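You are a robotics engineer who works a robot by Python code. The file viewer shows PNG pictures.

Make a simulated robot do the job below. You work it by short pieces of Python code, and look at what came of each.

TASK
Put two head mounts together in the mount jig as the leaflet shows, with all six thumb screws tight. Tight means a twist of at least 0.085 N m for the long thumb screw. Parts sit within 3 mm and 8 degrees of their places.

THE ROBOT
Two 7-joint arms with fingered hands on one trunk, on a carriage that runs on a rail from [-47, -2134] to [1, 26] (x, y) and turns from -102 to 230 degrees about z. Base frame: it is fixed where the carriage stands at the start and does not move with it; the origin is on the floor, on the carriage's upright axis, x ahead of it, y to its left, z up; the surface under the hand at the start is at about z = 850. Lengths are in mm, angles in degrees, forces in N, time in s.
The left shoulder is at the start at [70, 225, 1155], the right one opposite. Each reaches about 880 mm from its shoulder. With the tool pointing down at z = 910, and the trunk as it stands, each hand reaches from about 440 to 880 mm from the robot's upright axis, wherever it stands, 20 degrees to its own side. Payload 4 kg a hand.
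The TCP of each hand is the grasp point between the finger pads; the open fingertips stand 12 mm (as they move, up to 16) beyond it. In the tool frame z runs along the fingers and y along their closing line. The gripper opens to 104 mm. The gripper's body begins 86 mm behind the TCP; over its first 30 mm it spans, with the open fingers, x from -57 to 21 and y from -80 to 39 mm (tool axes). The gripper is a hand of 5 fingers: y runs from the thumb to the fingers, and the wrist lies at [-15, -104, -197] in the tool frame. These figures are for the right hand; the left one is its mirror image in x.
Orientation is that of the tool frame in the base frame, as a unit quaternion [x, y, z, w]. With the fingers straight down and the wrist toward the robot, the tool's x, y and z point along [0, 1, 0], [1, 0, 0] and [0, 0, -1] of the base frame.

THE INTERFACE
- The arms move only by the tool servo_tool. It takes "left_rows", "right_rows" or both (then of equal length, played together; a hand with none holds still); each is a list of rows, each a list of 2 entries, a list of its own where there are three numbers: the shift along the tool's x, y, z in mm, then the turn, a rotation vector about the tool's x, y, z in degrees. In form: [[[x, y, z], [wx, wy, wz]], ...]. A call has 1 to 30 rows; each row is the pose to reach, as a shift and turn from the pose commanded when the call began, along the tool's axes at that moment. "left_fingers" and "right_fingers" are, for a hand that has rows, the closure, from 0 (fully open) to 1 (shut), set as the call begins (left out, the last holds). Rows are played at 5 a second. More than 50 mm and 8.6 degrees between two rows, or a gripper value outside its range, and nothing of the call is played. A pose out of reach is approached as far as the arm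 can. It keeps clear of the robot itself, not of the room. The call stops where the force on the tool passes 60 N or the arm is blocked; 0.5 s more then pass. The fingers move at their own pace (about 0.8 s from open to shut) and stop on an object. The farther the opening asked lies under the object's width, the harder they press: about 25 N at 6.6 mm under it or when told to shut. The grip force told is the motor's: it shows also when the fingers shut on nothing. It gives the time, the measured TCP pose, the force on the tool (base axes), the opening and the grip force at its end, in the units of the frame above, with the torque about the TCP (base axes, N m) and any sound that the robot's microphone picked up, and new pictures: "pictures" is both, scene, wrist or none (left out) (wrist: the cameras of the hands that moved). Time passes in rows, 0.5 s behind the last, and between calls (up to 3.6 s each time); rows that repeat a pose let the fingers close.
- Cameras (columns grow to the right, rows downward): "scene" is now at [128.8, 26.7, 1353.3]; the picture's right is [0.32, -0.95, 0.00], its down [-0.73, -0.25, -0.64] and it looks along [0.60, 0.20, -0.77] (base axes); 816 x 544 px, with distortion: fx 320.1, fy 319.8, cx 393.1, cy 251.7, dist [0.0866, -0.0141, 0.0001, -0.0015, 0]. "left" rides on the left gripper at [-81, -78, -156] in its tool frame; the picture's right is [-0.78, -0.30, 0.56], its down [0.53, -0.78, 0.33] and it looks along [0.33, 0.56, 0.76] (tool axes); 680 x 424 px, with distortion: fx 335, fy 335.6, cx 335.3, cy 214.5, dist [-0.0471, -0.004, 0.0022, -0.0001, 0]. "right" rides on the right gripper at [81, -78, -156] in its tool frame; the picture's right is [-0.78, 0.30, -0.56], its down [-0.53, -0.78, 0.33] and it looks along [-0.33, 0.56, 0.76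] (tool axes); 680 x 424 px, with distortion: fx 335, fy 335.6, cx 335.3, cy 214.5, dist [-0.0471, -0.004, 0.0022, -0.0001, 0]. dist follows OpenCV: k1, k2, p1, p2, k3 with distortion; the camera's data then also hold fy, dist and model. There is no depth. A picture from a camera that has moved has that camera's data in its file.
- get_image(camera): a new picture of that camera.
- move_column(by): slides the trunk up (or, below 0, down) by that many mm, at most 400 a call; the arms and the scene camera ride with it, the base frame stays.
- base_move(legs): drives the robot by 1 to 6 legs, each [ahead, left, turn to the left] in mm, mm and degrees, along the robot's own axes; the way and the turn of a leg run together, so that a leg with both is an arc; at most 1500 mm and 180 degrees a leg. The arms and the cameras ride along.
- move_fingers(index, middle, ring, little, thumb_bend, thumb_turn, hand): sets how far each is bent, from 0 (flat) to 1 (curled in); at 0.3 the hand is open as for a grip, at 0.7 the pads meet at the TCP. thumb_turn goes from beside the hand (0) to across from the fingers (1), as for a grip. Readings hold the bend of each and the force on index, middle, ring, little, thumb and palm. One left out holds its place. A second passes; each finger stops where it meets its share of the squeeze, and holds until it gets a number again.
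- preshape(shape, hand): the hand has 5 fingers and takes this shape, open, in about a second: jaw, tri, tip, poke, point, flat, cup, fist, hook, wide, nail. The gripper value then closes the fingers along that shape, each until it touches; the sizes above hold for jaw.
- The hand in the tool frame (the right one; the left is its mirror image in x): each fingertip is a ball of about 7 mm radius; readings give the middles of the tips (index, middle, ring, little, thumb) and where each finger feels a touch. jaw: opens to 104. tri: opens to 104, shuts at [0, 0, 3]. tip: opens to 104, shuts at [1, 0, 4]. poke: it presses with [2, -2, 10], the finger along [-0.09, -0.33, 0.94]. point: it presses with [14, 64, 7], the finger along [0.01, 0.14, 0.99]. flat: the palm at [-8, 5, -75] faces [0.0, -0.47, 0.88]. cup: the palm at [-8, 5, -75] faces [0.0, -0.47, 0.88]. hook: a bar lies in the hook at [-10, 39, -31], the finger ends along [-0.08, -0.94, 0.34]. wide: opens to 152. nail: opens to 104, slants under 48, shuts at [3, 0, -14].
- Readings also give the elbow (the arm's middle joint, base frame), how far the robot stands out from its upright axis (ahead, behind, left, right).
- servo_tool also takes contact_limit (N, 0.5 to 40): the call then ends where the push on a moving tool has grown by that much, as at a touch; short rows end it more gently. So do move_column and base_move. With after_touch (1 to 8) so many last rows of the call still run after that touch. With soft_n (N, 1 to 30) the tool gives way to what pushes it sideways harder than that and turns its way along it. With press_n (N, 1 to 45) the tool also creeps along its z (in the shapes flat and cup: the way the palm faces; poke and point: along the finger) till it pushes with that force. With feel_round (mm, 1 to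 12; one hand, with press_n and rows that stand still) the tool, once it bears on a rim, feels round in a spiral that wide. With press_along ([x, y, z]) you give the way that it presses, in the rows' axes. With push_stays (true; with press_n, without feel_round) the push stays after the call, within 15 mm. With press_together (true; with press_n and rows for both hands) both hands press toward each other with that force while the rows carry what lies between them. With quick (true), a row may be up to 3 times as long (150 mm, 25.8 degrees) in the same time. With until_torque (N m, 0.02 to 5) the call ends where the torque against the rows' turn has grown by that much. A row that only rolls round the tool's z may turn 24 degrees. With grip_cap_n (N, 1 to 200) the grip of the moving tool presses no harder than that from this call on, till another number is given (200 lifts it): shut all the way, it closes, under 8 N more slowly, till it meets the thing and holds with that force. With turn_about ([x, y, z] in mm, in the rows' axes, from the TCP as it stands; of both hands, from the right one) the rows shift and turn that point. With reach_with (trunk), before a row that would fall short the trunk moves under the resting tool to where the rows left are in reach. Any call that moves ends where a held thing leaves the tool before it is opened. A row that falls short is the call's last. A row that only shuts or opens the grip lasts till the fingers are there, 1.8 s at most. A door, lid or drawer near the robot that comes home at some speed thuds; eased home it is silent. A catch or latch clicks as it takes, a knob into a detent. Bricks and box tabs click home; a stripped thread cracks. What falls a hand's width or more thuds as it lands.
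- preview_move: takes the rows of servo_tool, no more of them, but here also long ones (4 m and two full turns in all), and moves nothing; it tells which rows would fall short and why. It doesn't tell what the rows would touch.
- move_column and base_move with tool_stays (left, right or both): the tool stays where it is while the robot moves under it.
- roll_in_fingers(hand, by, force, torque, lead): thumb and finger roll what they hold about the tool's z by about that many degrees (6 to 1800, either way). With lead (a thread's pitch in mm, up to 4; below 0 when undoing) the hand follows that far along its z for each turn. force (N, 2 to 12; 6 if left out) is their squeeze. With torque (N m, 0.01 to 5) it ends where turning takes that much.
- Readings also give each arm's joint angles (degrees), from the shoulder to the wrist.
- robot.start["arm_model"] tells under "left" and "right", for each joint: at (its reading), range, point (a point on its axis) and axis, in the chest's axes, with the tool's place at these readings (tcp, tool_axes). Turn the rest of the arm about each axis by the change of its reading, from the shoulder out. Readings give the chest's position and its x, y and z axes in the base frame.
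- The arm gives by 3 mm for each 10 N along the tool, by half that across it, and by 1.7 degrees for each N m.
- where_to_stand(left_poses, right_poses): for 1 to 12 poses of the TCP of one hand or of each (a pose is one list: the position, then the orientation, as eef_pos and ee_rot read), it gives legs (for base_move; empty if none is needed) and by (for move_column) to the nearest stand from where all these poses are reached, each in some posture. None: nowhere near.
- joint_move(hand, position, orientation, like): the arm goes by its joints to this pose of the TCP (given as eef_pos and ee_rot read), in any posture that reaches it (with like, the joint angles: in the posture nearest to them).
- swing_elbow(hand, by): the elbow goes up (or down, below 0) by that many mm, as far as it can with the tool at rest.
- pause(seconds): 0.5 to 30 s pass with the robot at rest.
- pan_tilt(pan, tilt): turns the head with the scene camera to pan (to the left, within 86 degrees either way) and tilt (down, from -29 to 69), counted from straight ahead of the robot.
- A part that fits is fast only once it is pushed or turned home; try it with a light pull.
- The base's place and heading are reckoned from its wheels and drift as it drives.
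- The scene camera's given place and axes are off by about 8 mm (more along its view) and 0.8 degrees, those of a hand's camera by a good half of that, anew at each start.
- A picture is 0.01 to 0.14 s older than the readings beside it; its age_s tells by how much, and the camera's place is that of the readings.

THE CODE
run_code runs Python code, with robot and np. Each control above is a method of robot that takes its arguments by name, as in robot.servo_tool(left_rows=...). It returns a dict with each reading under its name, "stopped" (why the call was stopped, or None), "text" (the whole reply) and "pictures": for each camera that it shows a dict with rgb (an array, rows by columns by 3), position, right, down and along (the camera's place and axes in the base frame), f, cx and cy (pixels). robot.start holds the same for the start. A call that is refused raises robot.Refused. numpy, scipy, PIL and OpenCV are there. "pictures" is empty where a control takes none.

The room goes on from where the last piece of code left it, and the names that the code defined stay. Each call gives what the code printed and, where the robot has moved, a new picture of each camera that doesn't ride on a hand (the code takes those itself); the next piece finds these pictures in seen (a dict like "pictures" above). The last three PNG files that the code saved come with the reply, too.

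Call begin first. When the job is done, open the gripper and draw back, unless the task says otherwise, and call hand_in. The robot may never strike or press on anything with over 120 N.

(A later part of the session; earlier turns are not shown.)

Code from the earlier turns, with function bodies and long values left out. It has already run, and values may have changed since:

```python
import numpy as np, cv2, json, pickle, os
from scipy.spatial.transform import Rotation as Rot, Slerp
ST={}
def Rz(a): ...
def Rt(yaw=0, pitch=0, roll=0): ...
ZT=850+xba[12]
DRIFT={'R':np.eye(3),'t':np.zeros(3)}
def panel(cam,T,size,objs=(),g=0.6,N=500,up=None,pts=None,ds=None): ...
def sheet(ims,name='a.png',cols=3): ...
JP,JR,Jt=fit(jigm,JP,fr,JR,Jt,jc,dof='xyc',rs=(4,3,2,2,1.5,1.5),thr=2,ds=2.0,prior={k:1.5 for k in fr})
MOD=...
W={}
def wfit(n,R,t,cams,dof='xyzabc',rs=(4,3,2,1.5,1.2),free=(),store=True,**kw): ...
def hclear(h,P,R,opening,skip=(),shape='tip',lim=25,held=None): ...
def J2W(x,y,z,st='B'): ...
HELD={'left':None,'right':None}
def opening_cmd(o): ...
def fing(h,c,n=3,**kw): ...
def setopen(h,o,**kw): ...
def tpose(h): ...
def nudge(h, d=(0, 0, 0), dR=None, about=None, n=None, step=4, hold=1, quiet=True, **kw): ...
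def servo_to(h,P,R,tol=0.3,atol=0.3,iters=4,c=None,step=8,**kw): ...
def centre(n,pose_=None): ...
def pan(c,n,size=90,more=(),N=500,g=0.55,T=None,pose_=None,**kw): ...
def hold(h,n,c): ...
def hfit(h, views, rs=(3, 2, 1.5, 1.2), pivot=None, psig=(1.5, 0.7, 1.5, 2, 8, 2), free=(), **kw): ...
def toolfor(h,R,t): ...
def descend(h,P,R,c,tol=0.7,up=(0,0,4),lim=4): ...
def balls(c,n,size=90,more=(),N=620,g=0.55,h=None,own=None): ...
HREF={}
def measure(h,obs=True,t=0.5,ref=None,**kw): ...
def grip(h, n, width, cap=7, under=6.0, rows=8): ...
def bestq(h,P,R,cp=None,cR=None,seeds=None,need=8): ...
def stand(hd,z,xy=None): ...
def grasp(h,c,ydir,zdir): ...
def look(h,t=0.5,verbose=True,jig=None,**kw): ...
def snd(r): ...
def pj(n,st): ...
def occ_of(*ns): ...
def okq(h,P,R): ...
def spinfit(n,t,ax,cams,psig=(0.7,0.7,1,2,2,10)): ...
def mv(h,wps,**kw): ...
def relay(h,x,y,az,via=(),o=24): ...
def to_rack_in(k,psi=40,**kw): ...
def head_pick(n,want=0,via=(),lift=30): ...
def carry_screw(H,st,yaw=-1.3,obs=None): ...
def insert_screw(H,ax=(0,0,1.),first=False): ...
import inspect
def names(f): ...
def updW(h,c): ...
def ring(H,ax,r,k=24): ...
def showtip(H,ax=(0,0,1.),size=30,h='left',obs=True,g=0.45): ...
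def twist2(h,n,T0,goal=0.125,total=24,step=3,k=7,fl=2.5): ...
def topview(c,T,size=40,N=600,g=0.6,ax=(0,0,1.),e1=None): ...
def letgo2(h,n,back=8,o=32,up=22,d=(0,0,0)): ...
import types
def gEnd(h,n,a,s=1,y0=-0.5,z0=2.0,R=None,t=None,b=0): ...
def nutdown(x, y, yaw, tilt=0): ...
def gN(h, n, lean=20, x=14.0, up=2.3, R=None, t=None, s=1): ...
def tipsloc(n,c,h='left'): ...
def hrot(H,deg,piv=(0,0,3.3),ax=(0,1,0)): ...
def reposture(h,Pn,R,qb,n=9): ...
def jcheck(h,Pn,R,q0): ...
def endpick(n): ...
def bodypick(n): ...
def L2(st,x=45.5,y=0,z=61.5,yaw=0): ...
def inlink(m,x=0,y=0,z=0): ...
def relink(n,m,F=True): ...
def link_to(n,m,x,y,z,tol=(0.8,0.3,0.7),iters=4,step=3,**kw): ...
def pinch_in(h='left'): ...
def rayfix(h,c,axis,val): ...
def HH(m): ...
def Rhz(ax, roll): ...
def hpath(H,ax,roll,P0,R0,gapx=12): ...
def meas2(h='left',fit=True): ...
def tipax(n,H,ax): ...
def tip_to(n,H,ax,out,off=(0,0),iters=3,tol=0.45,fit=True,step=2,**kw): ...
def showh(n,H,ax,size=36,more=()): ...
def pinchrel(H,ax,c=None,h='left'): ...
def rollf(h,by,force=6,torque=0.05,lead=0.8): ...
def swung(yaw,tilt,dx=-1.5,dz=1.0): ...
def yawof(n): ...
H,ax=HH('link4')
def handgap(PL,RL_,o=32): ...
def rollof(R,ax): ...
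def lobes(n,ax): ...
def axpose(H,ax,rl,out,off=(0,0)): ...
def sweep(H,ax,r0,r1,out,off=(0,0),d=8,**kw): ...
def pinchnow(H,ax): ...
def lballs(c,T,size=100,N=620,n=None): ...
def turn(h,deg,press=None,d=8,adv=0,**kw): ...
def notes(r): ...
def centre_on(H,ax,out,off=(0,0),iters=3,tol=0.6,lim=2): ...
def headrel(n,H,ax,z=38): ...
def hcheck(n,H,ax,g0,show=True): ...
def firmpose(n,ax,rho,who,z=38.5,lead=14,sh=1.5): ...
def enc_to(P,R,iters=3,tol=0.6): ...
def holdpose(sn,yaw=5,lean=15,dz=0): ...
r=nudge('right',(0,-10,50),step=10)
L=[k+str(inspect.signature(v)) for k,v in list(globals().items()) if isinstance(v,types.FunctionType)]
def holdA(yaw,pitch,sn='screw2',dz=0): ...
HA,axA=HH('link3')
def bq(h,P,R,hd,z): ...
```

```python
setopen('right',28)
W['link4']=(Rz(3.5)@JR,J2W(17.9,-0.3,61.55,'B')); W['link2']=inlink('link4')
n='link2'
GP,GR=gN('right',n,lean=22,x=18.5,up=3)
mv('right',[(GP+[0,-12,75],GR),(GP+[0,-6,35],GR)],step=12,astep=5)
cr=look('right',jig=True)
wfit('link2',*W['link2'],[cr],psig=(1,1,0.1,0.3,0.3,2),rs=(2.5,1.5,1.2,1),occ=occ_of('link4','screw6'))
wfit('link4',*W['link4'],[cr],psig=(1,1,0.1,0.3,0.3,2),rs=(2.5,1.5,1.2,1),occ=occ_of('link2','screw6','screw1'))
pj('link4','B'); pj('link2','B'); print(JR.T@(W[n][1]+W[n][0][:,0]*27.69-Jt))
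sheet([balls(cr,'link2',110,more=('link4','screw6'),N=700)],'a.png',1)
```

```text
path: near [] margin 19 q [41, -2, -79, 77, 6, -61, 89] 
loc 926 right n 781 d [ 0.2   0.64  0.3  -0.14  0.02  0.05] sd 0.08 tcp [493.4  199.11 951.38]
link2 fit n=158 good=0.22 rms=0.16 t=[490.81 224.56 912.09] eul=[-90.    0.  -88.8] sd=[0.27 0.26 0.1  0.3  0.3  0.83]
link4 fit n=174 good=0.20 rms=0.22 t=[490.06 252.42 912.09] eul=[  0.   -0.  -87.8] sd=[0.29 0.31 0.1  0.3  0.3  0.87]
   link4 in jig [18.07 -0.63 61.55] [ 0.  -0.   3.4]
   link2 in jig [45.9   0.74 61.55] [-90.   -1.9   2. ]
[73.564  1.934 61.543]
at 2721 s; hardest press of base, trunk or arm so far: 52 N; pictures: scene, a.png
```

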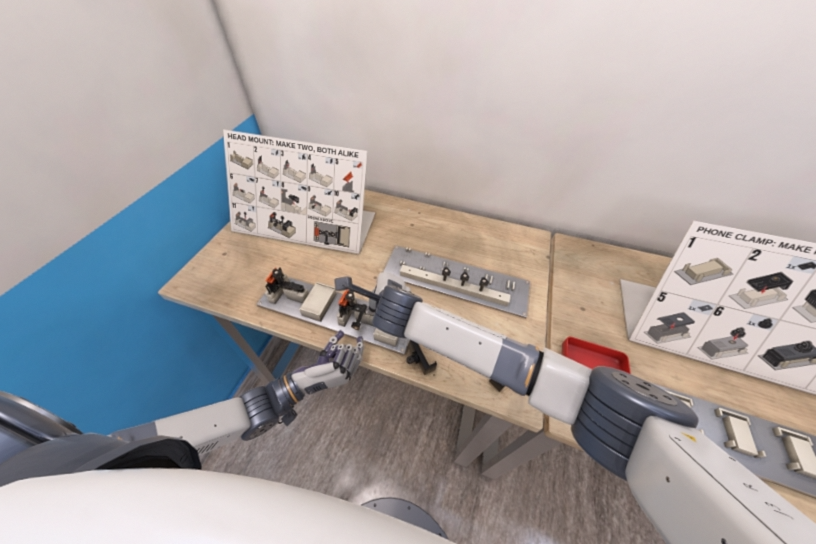

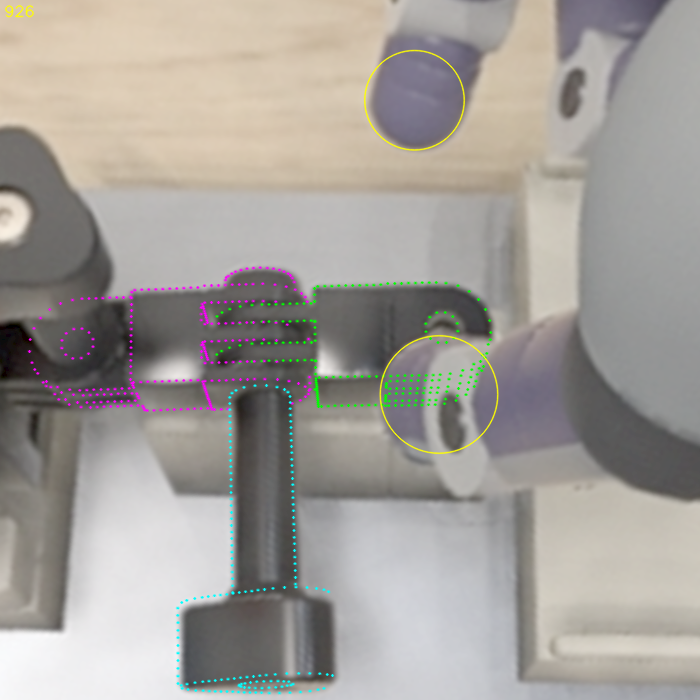

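```python
setopen('right',24)
GP,GR=gN('right',n,lean=22,x=18.5,up=3)
cr=look('right',verbose=False,jig=True)
servo_to('right',GP+[0,0,14],GR,tol=1,atol=1,iters=1,c=cr,contact_limit=2)
cr=look('right',verbose=False,jig=True)
descend('right',GP,GR,cr,tol=0.9)
grip('right',n,15,cap=6,under=6)
def farhole(n,st): 
    R,t=W[n]; return JR.T@(t+R[:,0]*27.69-J2W(0,0,0,st))
for k in range(3):
    cr=look('right',verbose=False,jig=True); updW('right',cr)
    wfit(n,*W[n],[cr],psig=(0.7,0.9,0.1,0.3,0.3,1.5),rs=(2.5,1.5,1.2,1),occ=occ_of('link4','screw6')); hold('right',n,cr)
    fh=farhole(n,'B'); print(fh)
    if abs(fh[1])<0.6: break
    r=nudge('right',(0,0,0),Rz(-np.degrees(fh[1]/55)),about=J2W(17.9,0,61.5,'B'),n=2); notes(r)
for o in (16,19,25):
    r=fing('right',opening_cmd(o),3,grip_cap_n=8); snd(r)
HELD['right']=None
r=nudge('right',(0,-6,34),step=6); notes(r); setopen('right',50)
cr=look('right',jig=True)
wfit('link2',*W['link2'],[cr],psig=(1,1,0.1,0.3,0.3,2),rs=(2.5,1.5,1.2,1),occ=occ_of('link4','screw6'))
wfit('link4',*W['link4'],[cr],psig=(1,1,0.1,0.3,0.3,2),rs=(2.5,1.5,1.2,1),occ=occ_of('link2','screw6','screw1'))
pj('link4','B'); pj('link2','B'); print(farhole(n,'B'))
H,ax=HH('link4'); spinfit('screw6',H,ax,[cr])
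sheet([pan(cr,'link2',110,more=('link4','screw6'),N=700)],'a.png',1)
```

```text
servo 927 n 776 err [ -2.     5.82 -19.09] 1.16
   servo end 928 [ 0.35 -1.68 -2.54] 0.26
   servo 930 n 690 err [ 0.05  0.64 -3.52] 0.45
   servo 931 n 671 err [ 0.26 -0.01 -0.16] 0.28
t=2730.0 stop=None | right p=[490.3, 203.9, 918.3] F=[0.8, 0.3, 0.5] T=[0.0, 0.01, 0.0] open=12.5 grip=5.7 ff=[5.1, 0.1, 0.0, 0.0, 5.1, 0.0]
   hardest press of base, trunk or arm so far: 52 N
   mean F [0.03, -0.18, -0.06]
   tips [1.4, 12.3, 3.7] [-0.9, -14.1, 3.0] ['right_touch: [[0.8, 7.2, 4.1], -, -, -, [0.6, -8.7, 3.2]]']
link2 fit n=157 good=0.06 rms=0.20 t=[490.99 224.5  912.08] eul=[-90.    0.  -88.4] sd=[0.4  0.3  0.1  0.3  0.3  0.98]
[73.611  2.282 61.535]
link2 fit n=155 good=0.08 rms=0.18 t=[489.6  223.48 912.15] eul=[-90.    0.  -90.8] sd=[0.35 0.48 0.1  0.3  0.3  0.89]
[74.698 -0.212 61.593]
loc 935 right n 772 d [-0.73 -1.04 -0.19 -0.07 -0.04  0.08] sd 0.08 tcp [489.25 196.93 951.81]
link2 fit n=158 good=0.23 rms=0.13 t=[489.82 223.42 912.15] eul=[-90.    0.  -90.2] sd=[0.27 0.24 0.1  0.3  0.29 0.71]
link4 fit n=181 good=0.12 rms=0.19 t=[489.58 252.13 912.09] eul=[  0.    0.  -89.1] sd=[0.28 0.37 0.1  0.3  0.3  0.86]
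   link4 in jig [18.37 -1.11 61.55] [0.  0.  2.2]
   link2 in jig [47.06 -0.23 61.61] [-90.   -0.8   0.9]
[74.745  0.294 61.591]
screw6 score 0.44 shoulder [481.71 224.29 912.02] axis [-0.999  0.025 -0.029] lobe az 88.3
at 2738 s; hardest press of base, trunk or arm so far: 52 N; pictures: scene, a.png
```

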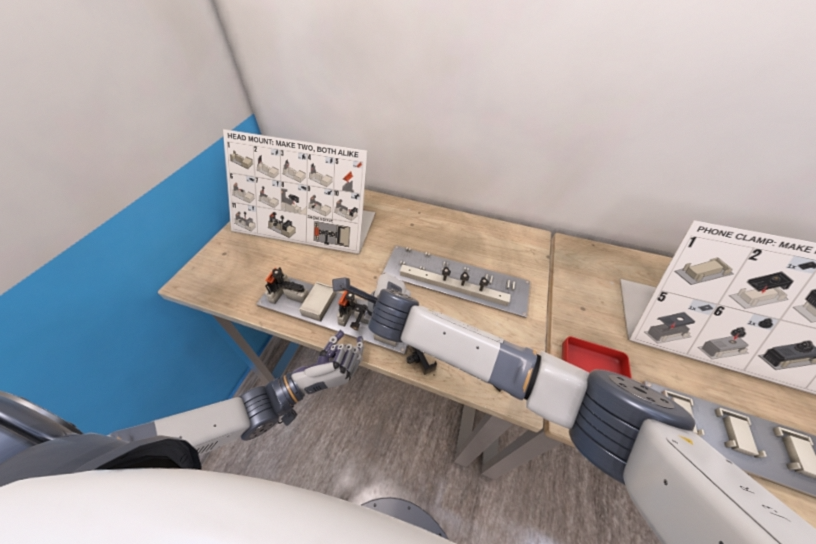

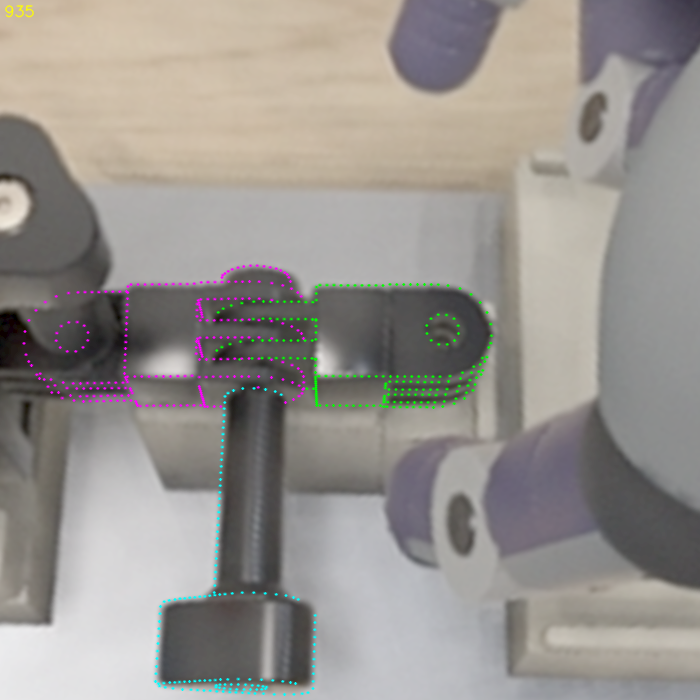

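```python
print(MOD['clamp'][1])
def gW(h,n,lean=15,x=28,z=8,s=1,R=None,t=None):
    R=W[n][0] if R is None else R; t=W[n][1] if t is None else t
    a=np.radians(lean)
    return grasp(h,t+R@np.array([x,0,z]),s*R[:,1],R@np.array([-np.sin(a),0,-np.cos(a)]))
n='clamp1'
for lean in (0,10,20):
    P,R=gW('right',n,lean); print(lean,okq('right',P,R),hclear('right',P,R,92,skip=(n,))[:3])
    P,R=gW('right',n,lean,R=JR,t=J2W(74.7,0,61.5,'B')); print('   at B',okq('right',P,R),hclear('right',P,R,90,skip=(n,))[:3],handgap(*tpose('left')) if False else '')
GP,GR=gW('right',n,12)
P0,R0=tpose('right')
mv('right',[(P0+[0,-10,45],R0),(GP+[0,0,100],GR)],step=20,astep=6)
setopen('right',96)
mv('right',[(GP+[0,0,70],GR)],step=10)
c1=look('right')
sheet([pan(c1,n,140,N=700,g=0.45),panel(c1,centre(n),140,g=0.45,N=700)],'a.png',2)
```

```text
{'b0': 19.3, 'b1': 31.8, 'w': 39, 'h': 18.7, 'dr': 13.6, 'd0': 12.3, 'nr': 8, 'n0': 8.6, 'hr': 2.55, 'g': 4.6, 'r': 7.3, 'j1': 49.8, 'ji': 34, 'li': 31}
0 (41, [46, 18, -94, 90, 17, -47, 53]) [(7.2, 'index', 'jig'), (14.1, 'index2', 'jig'), (18.3, 'thumb', 'table')]
   at B (14, [45, -9, -86, 67, 7, -78, 85]) [(16.5, 'index', 'jig'), (16.5, 'thumb', 'jig')] 
10 (44, [48, 21, -95, 88, 28, -37, 50]) [(7.3, 'index', 'jig'), (16.2, 'index2', 'jig'), (18.0, 'thumb', 'table')]
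   at B (19, [42, -4, -83, 74, 5, -71, 89]) [(16.6, 'index', 'jig'), (16.6, 'thumb', 'jig')] 
20 (45, [52, 22, -99, 84, 44, -24, 45]) [(7.4, 'index', 'jig'), (17.8, 'thumb', 'table'), (18.2, 'index2', 'jig')]
   at B (25, [50, 2, -96, 78, 10, -60, 107]) [(16.6, 'thumb', 'jig'), (16.7, 'index', 'jig')] 
  path: near [] margin 23 q [48, 25, -83, 102, 37, -51, 43] 
  path: near [] margin 43 q [54, 25, -93, 98, 34, -43, 51] 
loc 936 right n 277 d [-1.09  0.4  -0.17  0.    0.04 -0.03] sd 0.17 tcp [440.69  64.3  951.69]
at 2744 s; hardest press of base, trunk or arm so far: 52 N; pictures: scene, a.png
```

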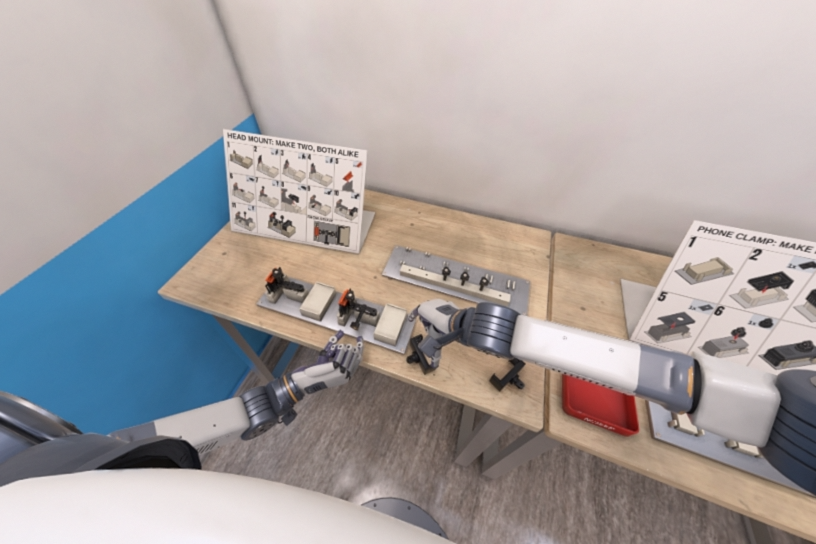

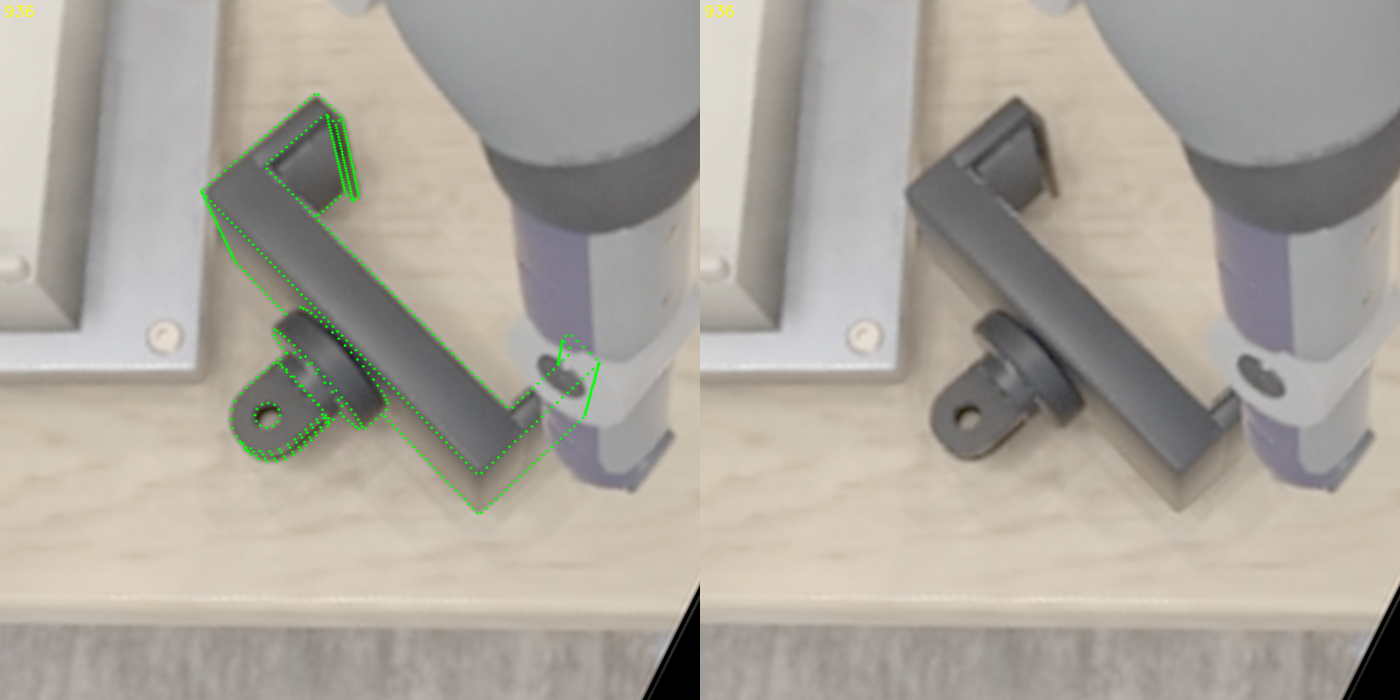

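```python
wfit(n,*W[n],[c1],psig=(1.5,1.5,0.15,0.3,0.3,2),rs=(2.5,1.5,1.2,1))
setopen('right',89); print(ST['right_fingertips'])
GP,GR=gW('right',n,14,x=26.5,z=8)
servo_to('right',GP+[0,0,26],GR,tol=1,atol=1,iters=2,contact_limit=3)
c2=look('right',verbose=False)
wfit(n,*W[n],[c1,c2],psig=(1.5,1.5,0.15,0.3,0.3,2),rs=(2.5,1.5,1.2,1))
GP,GR=gW('right',n,14,x=26.5,z=8)
descend('right',GP,GR,c2,tol=0.9)
c=look('right',verbose=False); tipsloc(n,c,'right')
grip('right',n,78,cap=10,under=6)
tipsloc(n,measure.c,'right')
r=nudge('right',(0,0,15),step=4); snd(r)
measure('right',obs=False,verbose=True,psig=(1.0,0.6,1.0,1,4,1))
sheet([balls(measure.c,n,130,N=700)],'a.png',1); print(ST['right_finger forces'])
```

```text
clamp1 fit n=518 good=0.30 rms=0.22 t=[422.16  84.19 869.55] eul=[ -0.1   0.2 -47.8] sd=[0.13 0.13 0.15 0.26 0.26 0.2 ]
[[-0.1, 51.4, 4.9], [-9.3, -2.8, -47.6], [-24.8, -7.5, -55.0], [-35.3, -8.0, -61.6], [0.1, -52.1, 3.4]]
   servo 937 n 276 err [ -0.04   0.01 -44.98] 2.07
   servo 938 n 156 err [ 0.42 -0.13 -0.11] 0.59
clamp1 fit n=1041 good=0.28 rms=0.18 t=[422.25  84.18 869.6 ] eul=[ -0.2   0.5 -47.8] sd=[0.1  0.08 0.15 0.22 0.21 0.12]
   servo 940 n 132 err [-0.96  1.23 -4.26] 0.31
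   servo 941 n 128 err [0.26 0.63 0.38] 0.62
   tips in part [[26.9, 51.0, 5.8], [26.5, -52.5, 7.9]] heights [np.float64(24.4), np.float64(26.8)] F [-0.41, 0.03, -0.14]
t=2755.0 stop=None | right p=[440.7, 64.2, 880.3] F=[0.5, -0.3, 0.9] T=[0.02, 0.01, 0.02] open=81.3 grip=10.2 ff=[7.6, 0.1, 0.1, 0.0, 7.5, 0.0]
   hardest press of base, trunk or arm so far: 52 N
   mean F [0.1, 0.18, 0.11]
   tips [0.0, 43.8, 4.5] [0.4, -44.8, 3.9] ['right_touch: [[0.0, 39.7, 5.6], -, -, -, [0.0, -39.0, 3.6]]']
   tips in part [[26.8, 43.4, 6.4], [26.1, -45.2, 7.6]] heights [np.float64(25.1), np.float64(26.5)] F [0.1, 0.18, 0.11]
hfit clamp1 good 0.21 pinch in part [26.88 -0.19  7.27] change rot [-0.   0.5 -0. ] pos [ 0.12 -0.19 -0.54] sd [0.24 0.29 0.51 0.5  0.41 0.21] {}
[7.7, 0.0, 0.0, 0.1, 7.6, 0.1]
at 2757 s; hardest press of base, trunk or arm so far: 52 N; pictures: scene, a.png
```

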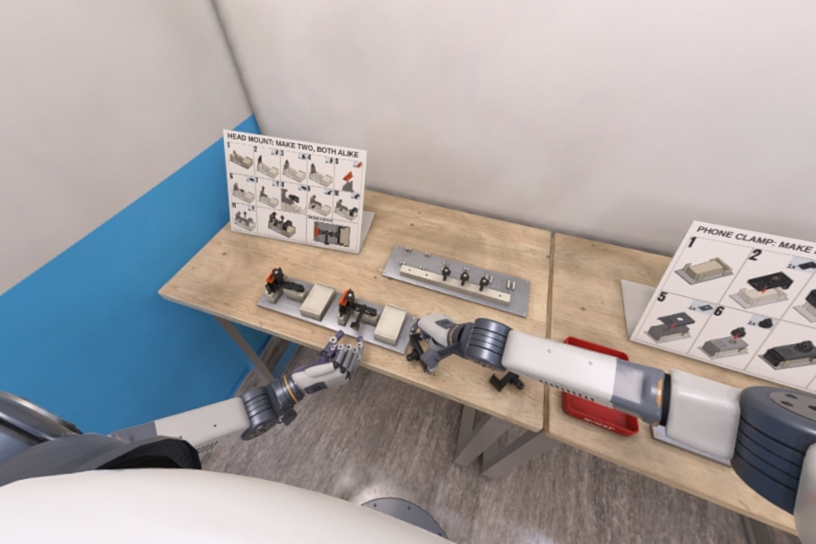

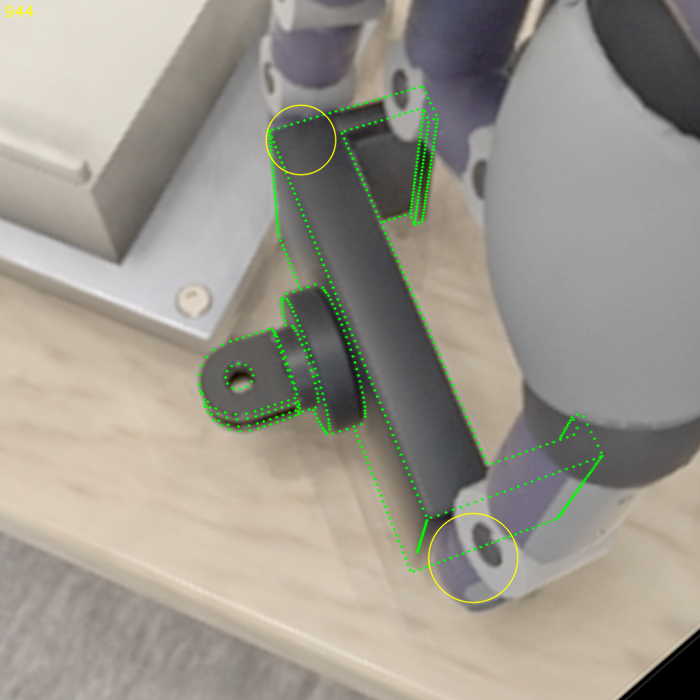

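```python
HREF['right']=HELD['right']
def cpose(st,x,y=0,z=61.5,yaw=0): return Rz(yaw)@JR,J2W(x,y,z,st)
P1,R1=toolfor('right',*cpose('B',94,0,72))
P0,R0=tpose('right')
wps=[(np.r_[P0[:2],P1[2]+12],R0),(P1+[0,0,12],R1),(P1,R1)]
mv('right',wps,step=12,astep=6,need=3)
def cmeas(h='right',st='B',obs=True):
    c=look(h,verbose=False,jig=True); vs=[(c,c)]
    HELD[h]=HREF[h]; hfit(h,vs,psig=(0.5,0.4,0.4,0.7,3,0.7),rs=(2.5,1.5,1.2)); updW(h,c); measure.c=c
    n=HELD[h][0]; R,t=W[n]; d=JR.T@(t-J2W(0,0,0,st)); e=Rot.from_matrix(JR.T@R).as_rotvec()*57.3
    print('   clamp in jig',d.round(2),'rot',e.round(1),'F',(JR.T@np.array(ST[h+'_mean force'])).round(1)); return d,e
d,e=cmeas()
cl=look('left',verbose=False,jig=True)
sheet([pan(c,n,140,more=('link2','jig'),N=700,T=J2W(100,0,62,'B')) for c in (measure.c,cl)],'a.png',2)
```

```text
path: near [(4.4, 'held', 'link2'), (6.1, 'held', 'jig')] margin 24 q [36, 1, -75, 80, 1, -69, 85] 
   clamp in jig [92.99  1.31 73.63] rot [ 0.   0.8 -0.5] F [-0.3  0.1 -0.3]
at 2762 s; hardest press of base, trunk or arm so far: 52 N; pictures: scene, a.png
```

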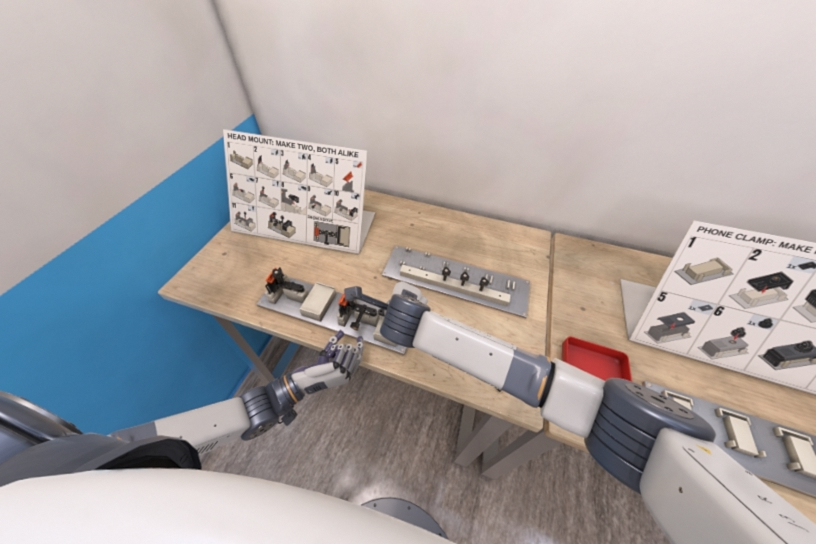

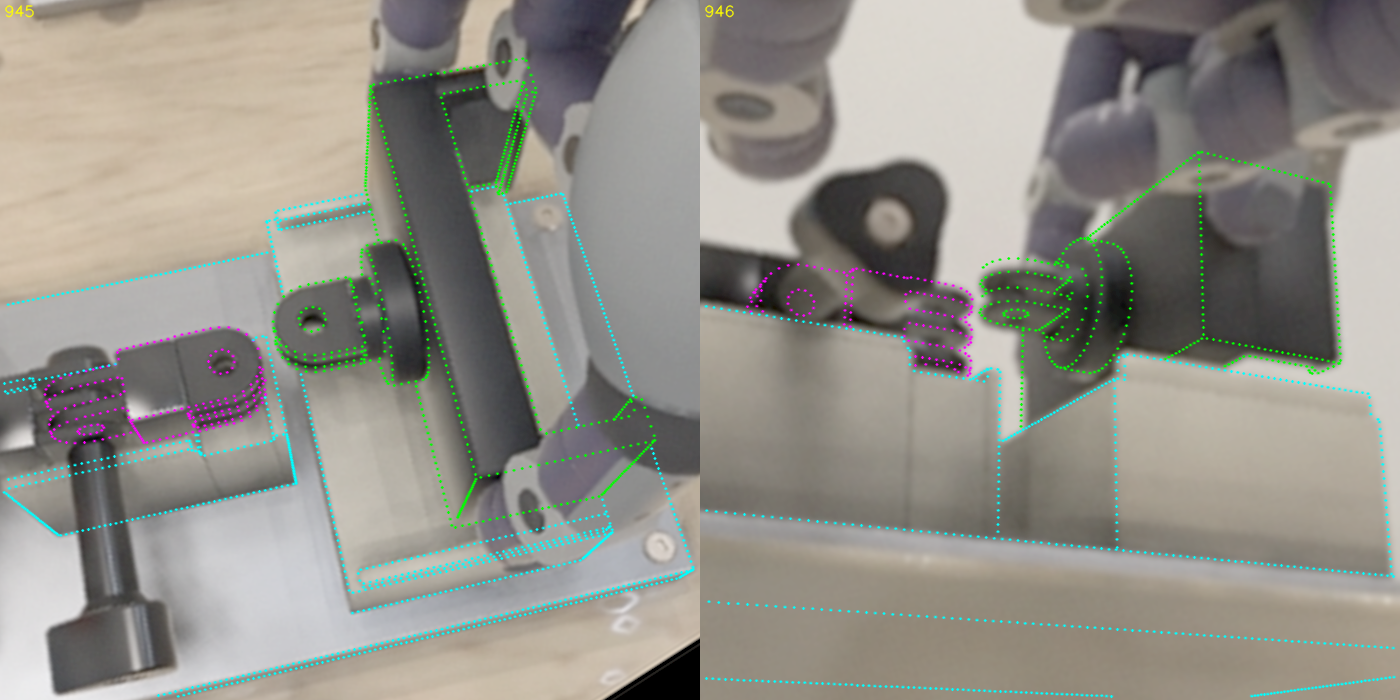

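```python
def clamp_to(h,st,x,y,z,yaw=0,iters=3,tol=(1,0.5,0.6),step=2,**kw):
    n=HELD[h][0]
    for i in range(iters+1):
        d,e=cmeas(h,st); err=np.array([x,y,z])-d; e=e-[0,0,yaw]
        if (np.all(np.abs(err)<tol) and np.linalg.norm(e)<0.8) or i==iters: return None
        R,t=cpose(st,x,y,z,yaw)
        r=nudge(h,t-W[n][1],R@W[n][0].T if np.linalg.norm(e)>0.5 else None,about=W[n][1],step=step,**kw)
        if r['stopped']: return r
clamp_to('right','B',93,0.1,68,contact_limit=2)
r=nudge('right',(0,0,-8),step=0.8,contact_limit=1.5,hold=0); notes(r)
d,e=cmeas()
cl=look('left',verbose=False,jig=True)
sheet([pan(c,n,110,more=('link2','jig'),N=700,T=J2W(95,0,62,'B')) for c in (measure.c,cl)],'a.png',2)
```

```text
clamp in jig [92.91  1.42 73.79] rot [ 0.   1.1 -0.6] F [-0.2 -0.2 -0.5]
   clamp in jig [94.62 -0.96 67.04] rot [ 0.1 -0.6  0.8] F [ 0.  -0.2 -0.2]
   clamp in jig [92.34  0.06 68.01] rot [-0.1  0.   0.1] F [ 0.  -0.1 -0. ]
t=2767.1 stop=stopped in row 6 (right hand): the force on the tool changed by as much as was asked | right p=[487.4, 150.6, 925.6] F=[0.4, -0.5, -1.2] T=[0.01, -0.02, -0.03] open=79.9 grip=10.1 ff=[8.4, 0.0, 0.0, 0.0, 8.0, 0.1]
   hardest press of base, trunk or arm so far: 52 N
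   !! ["stopped in row 6 (right hand): the force on the tool changed by as much as was asked; the commanded pose now lies on the row's line, as far along as the tool got"]
   clamp in jig [91.79 -0.61 64.81] rot [-0.1 -0.3  0.4] F [-0.2  0.3 -0.7]
at 2768 s; hardest press of base, trunk or arm so far: 52 N; pictures: scene, a.png
```

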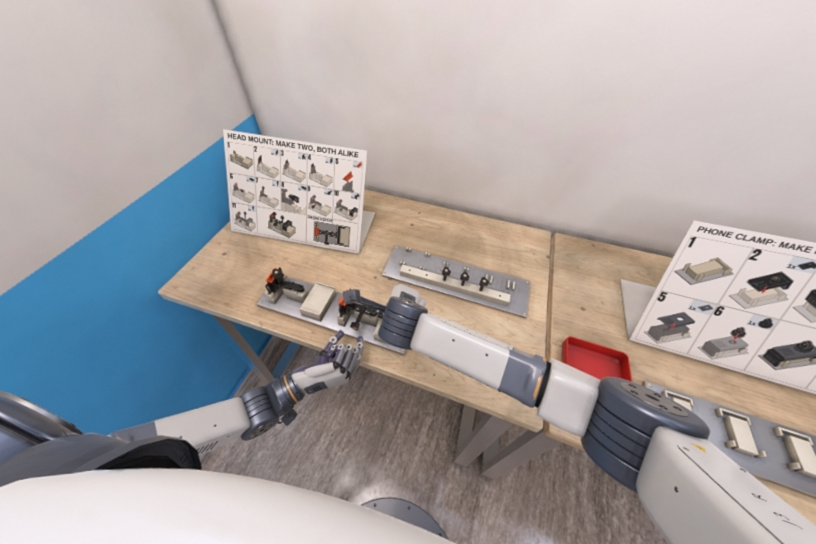

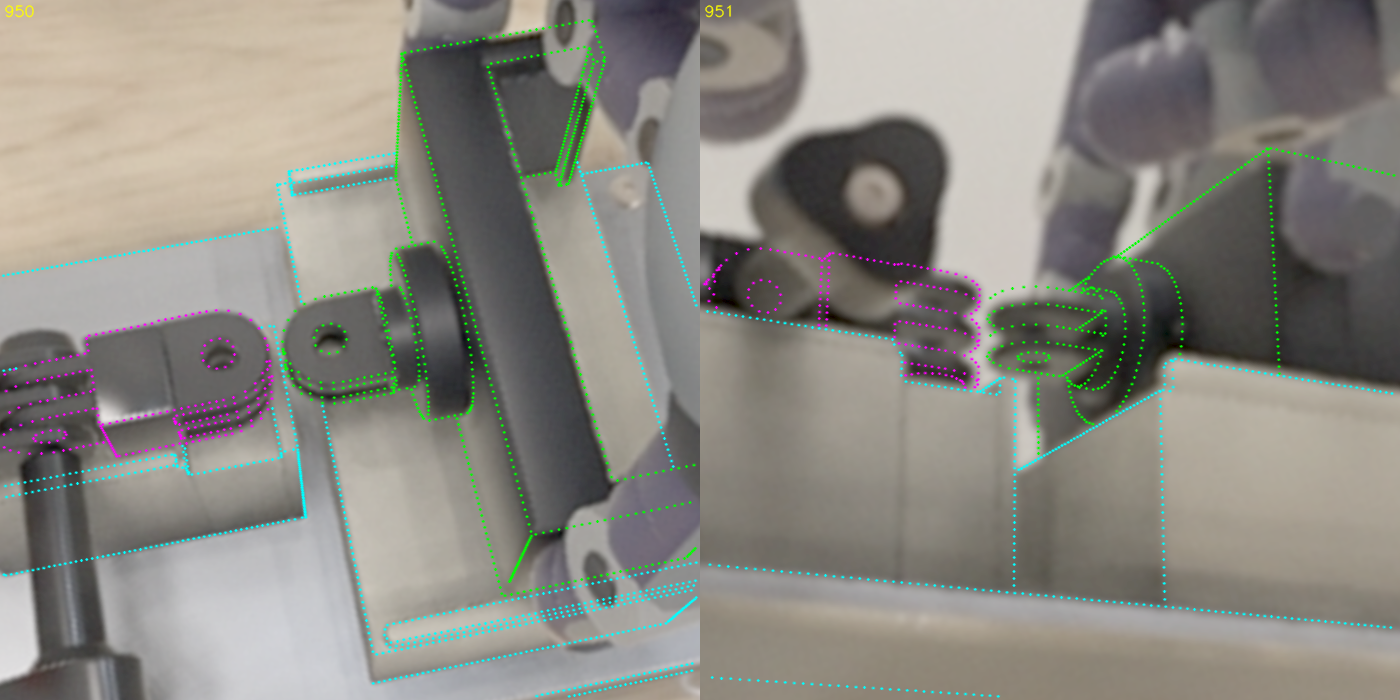

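```python
r=nudge('right',JR@np.array([0.5,0.5,-5]),step=0.7,contact_limit=2.2,hold=0); print(r['stopped'])
d,e=cmeas()
cl=look('left',verbose=False,jig=True)
sheet([pan(measure.c,n,110,more=('link2',),N=700,T=J2W(95,0,62,'B')),panel(cl,J2W(84,0,62,'B'),55,g=0.5,N=700)],'a.png',2)
```

```text
t=2770.2 stop=stopped in row 8 (right hand): the force on the tool changed by as much as was asked | right p=[487.8, 150.6, 923.5] F=[0.1, -0.2, -0.2] T=[0.0, -0.01, 0.0] open=78.3 grip=10.6 ff=[8.1, 0.0, 0.0, 0.1, 8.0, 0.0]
   hardest press of base, trunk or arm so far: 52 N
stopped in row 8 (right hand): the force on the tool changed by as much as was asked; the commanded pose now lies on the row's line, as far along as the tool got
   clamp in jig [92.13 -0.13 62.6 ] rot [-0.2  0.9  0.2] F [-0.1  0.5  0.6]
at 2771 s; hardest press of base, trunk or arm so far: 52 N; pictures: scene, a.png
```

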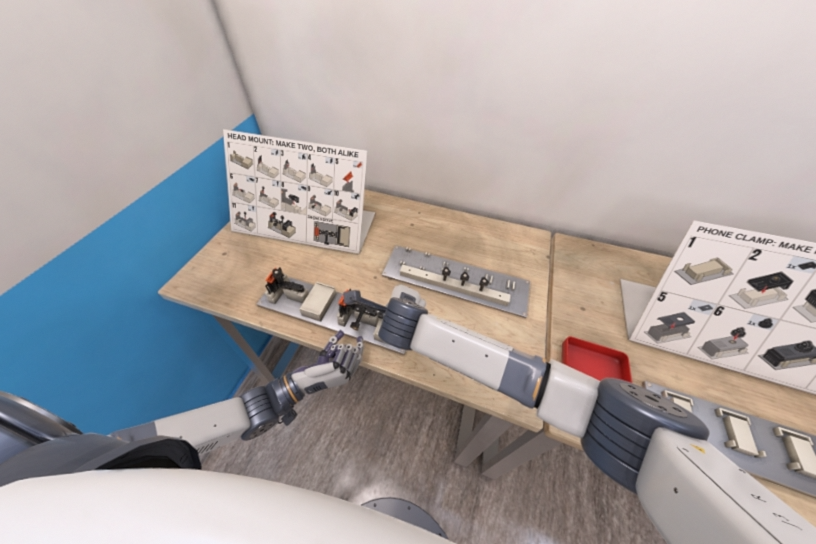

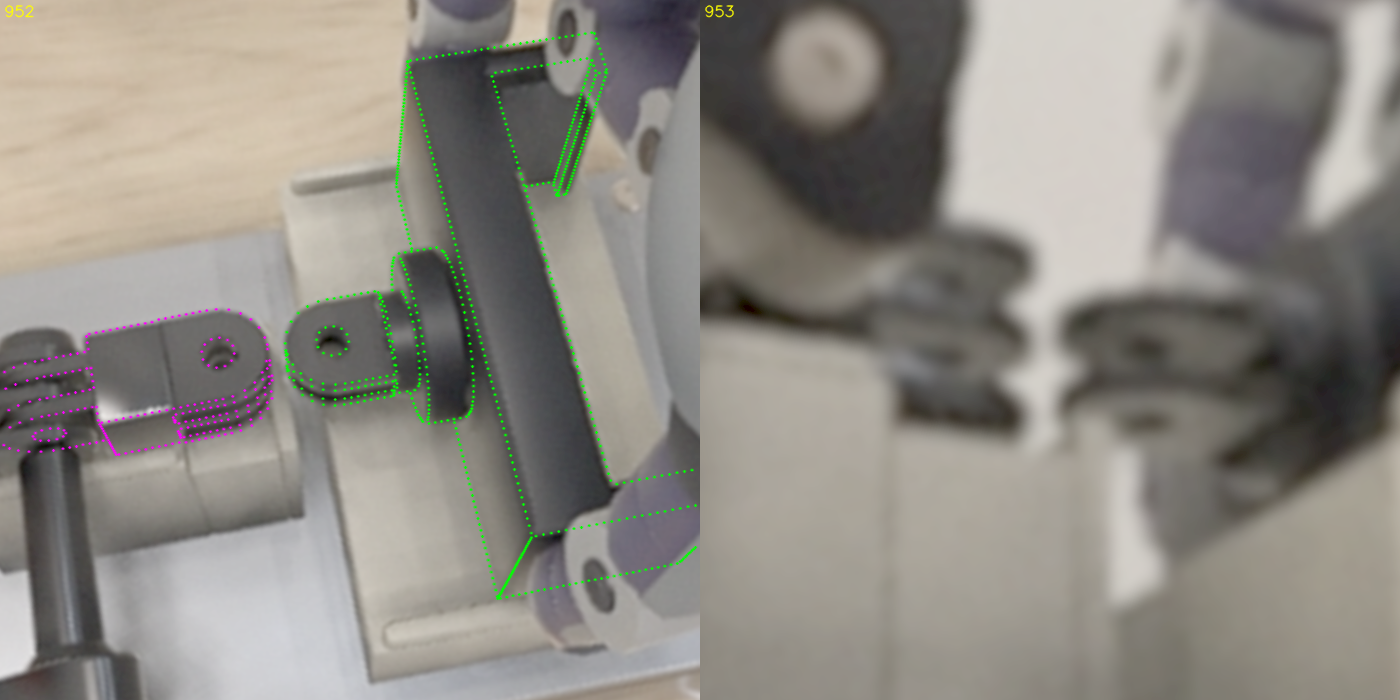

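```python
def resettle(h,n,st):
    r=fing(h,opening_cmd(86),4); snd(r)
    c=look(h,verbose=False,jig=True); R,t=W[n]
    yaw=np.degrees(np.arctan2(R[1,0],R[0,0])); W[n]=(Rz(yaw),np.r_[t[:2],ZT+61.5])
    wfit(n,*W[n],[c],psig=(1,1,0.1,0.2,0.2,1),rs=(2.5,1.5,1.2,1)); pj(n,st)
    grip(h,n,78,cap=6,under=5)
resettle('right',n,'B')
d,e=cmeas()
r=nudge('right',JR@np.array([-7,0.3-d[1],-0.3]),step=0.7,contact_limit=2.2,hold=0); snd(r); print(r['stopped'])
d,e=cmeas()
cl=look('left',verbose=False,jig=True)
sheet([pan(measure.c,n,110,more=('link2',),N=700,T=J2W(90,0,62,'B')),panel(cl,J2W(80,0,62,'B'),55,g=0.5,N=700)],'a.png',2)
```

```text
clamp1 fit n=534 good=0.15 rms=0.18 t=[489.34 177.96 912.05] eul=[ -0.    0.1 -90.8] sd=[0.15 0.08 0.1  0.19 0.2  0.17]
   clamp1 in jig [92.53  0.29 61.5 ] [-0.   0.1  0.4]
t=2775.9 stop=None | right p=[487.8, 150.7, 923.3] F=[-1.4, 0.8, -0.2] T=[0.01, 0.01, -0.02] open=77.0 grip=6.1 ff=[5.4, 0.0, 0.0, 0.1, 5.5, 0.1]
   hardest press of base, trunk or arm so far: 52 N
   mean F [-0.18, 0.11, 0.0]
   tips [-0.4, 44.7, 3.6] [0.5, -44.3, 2.8] ['right_touch: [[0.0, 41.3, 3.7], -, -, -, [0.0, -38.3, 3.0]]']
   clamp in jig [92.28  0.72 62.23] rot [-0.2  1.1  0.3] F [-0.  -0.1  0.5]
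None
   clamp in jig [85.07  0.14 61.72] rot [0.1 1.  0.4] F [0.1 0.1 0.6]
at 2780 s; hardest press of base, trunk or arm so far: 52 N; pictures: scene, a.png
```

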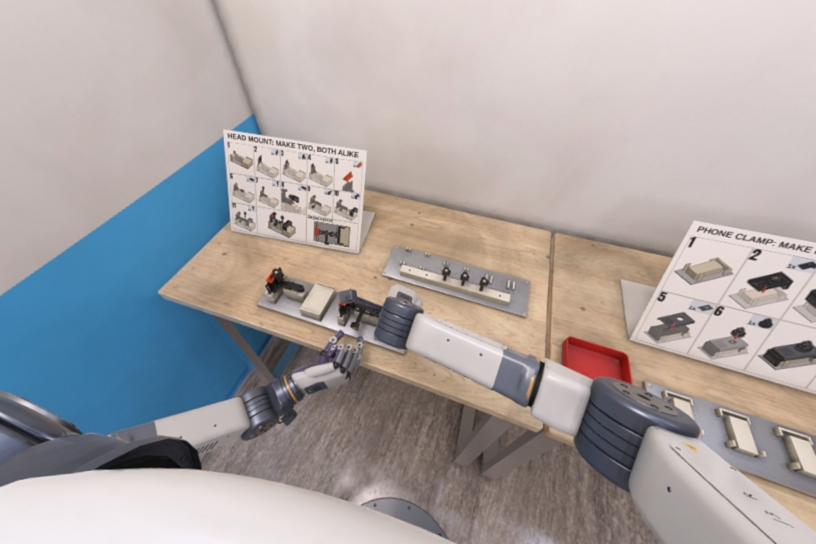

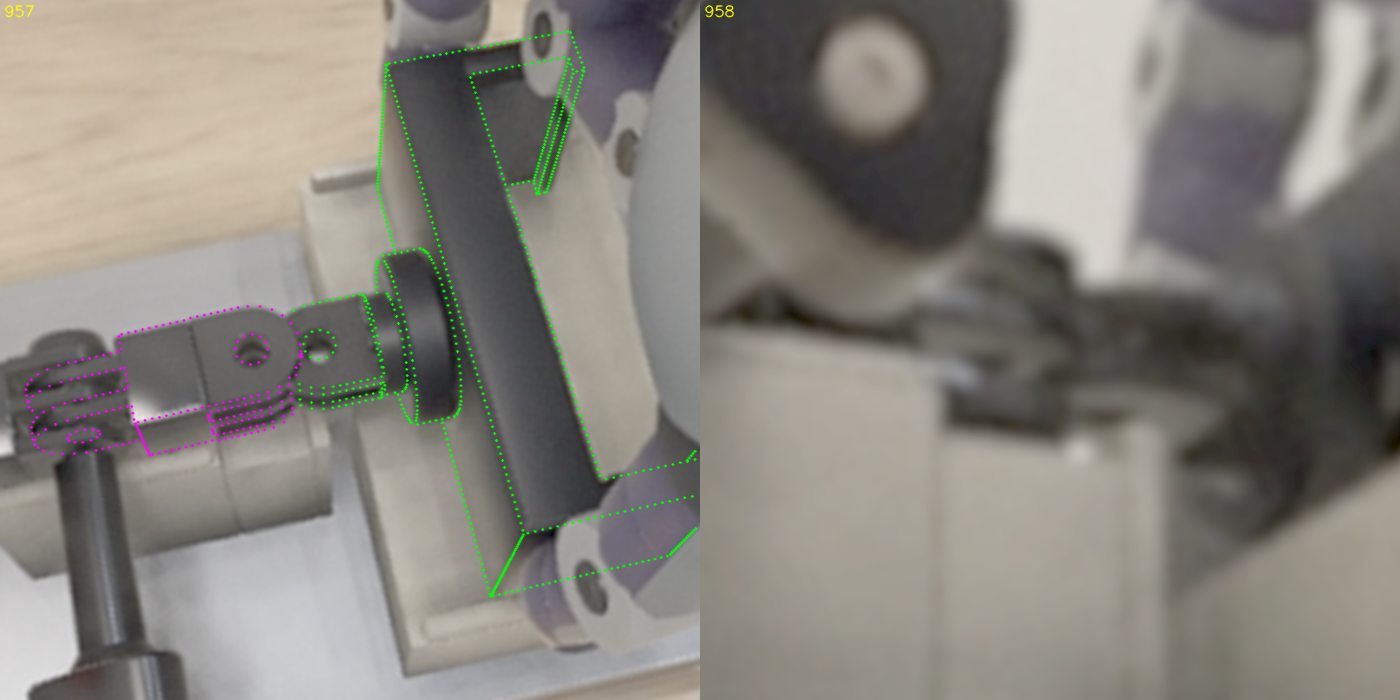

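```python
fh=farhole('link2','B')
r=nudge('right',JR@np.array([fh[0]+0.3-d[0],fh[1]-d[1],0]),step=0.8,contact_limit=2.5,hold=0); snd(r); print(r['stopped'])
d,e=cmeas(); c=measure.c
wfit('link2',*W['link2'],[c],psig=(1,1,0.1,0.3,0.3,1.5),rs=(2.5,1.5,1.2,1),occ=occ_of('link4','screw6','clamp1')); fh=farhole('link2','B'); print(fh, d-fh)
sheet([pan(c,n,70,more=('link2',),N=700,T=J2W(78,0,66,'B')),panel(c,J2W(76,0,68,'B'),36,g=0.5,N=700)],'a.png',2); print(c['position'])
```

```text
None
   clamp in jig [75.52  0.64 61.92] rot [-0.1  0.8  0.3] F [-0.  -1.  -0.4]
link2 fit n=151 good=0.21 rms=0.16 t=[489.76 223.66 912.15] eul=[-89.9   0.  -90.1] sd=[0.28 0.24 0.1  0.3  0.3  0.76]
[74.512  0.273 61.59 ] [1.009 0.368 0.331]
[ 413.357  209.14  1092.323]
at 2784 s; hardest press of base, trunk or arm so far: 52 N; pictures: scene, a.png
```

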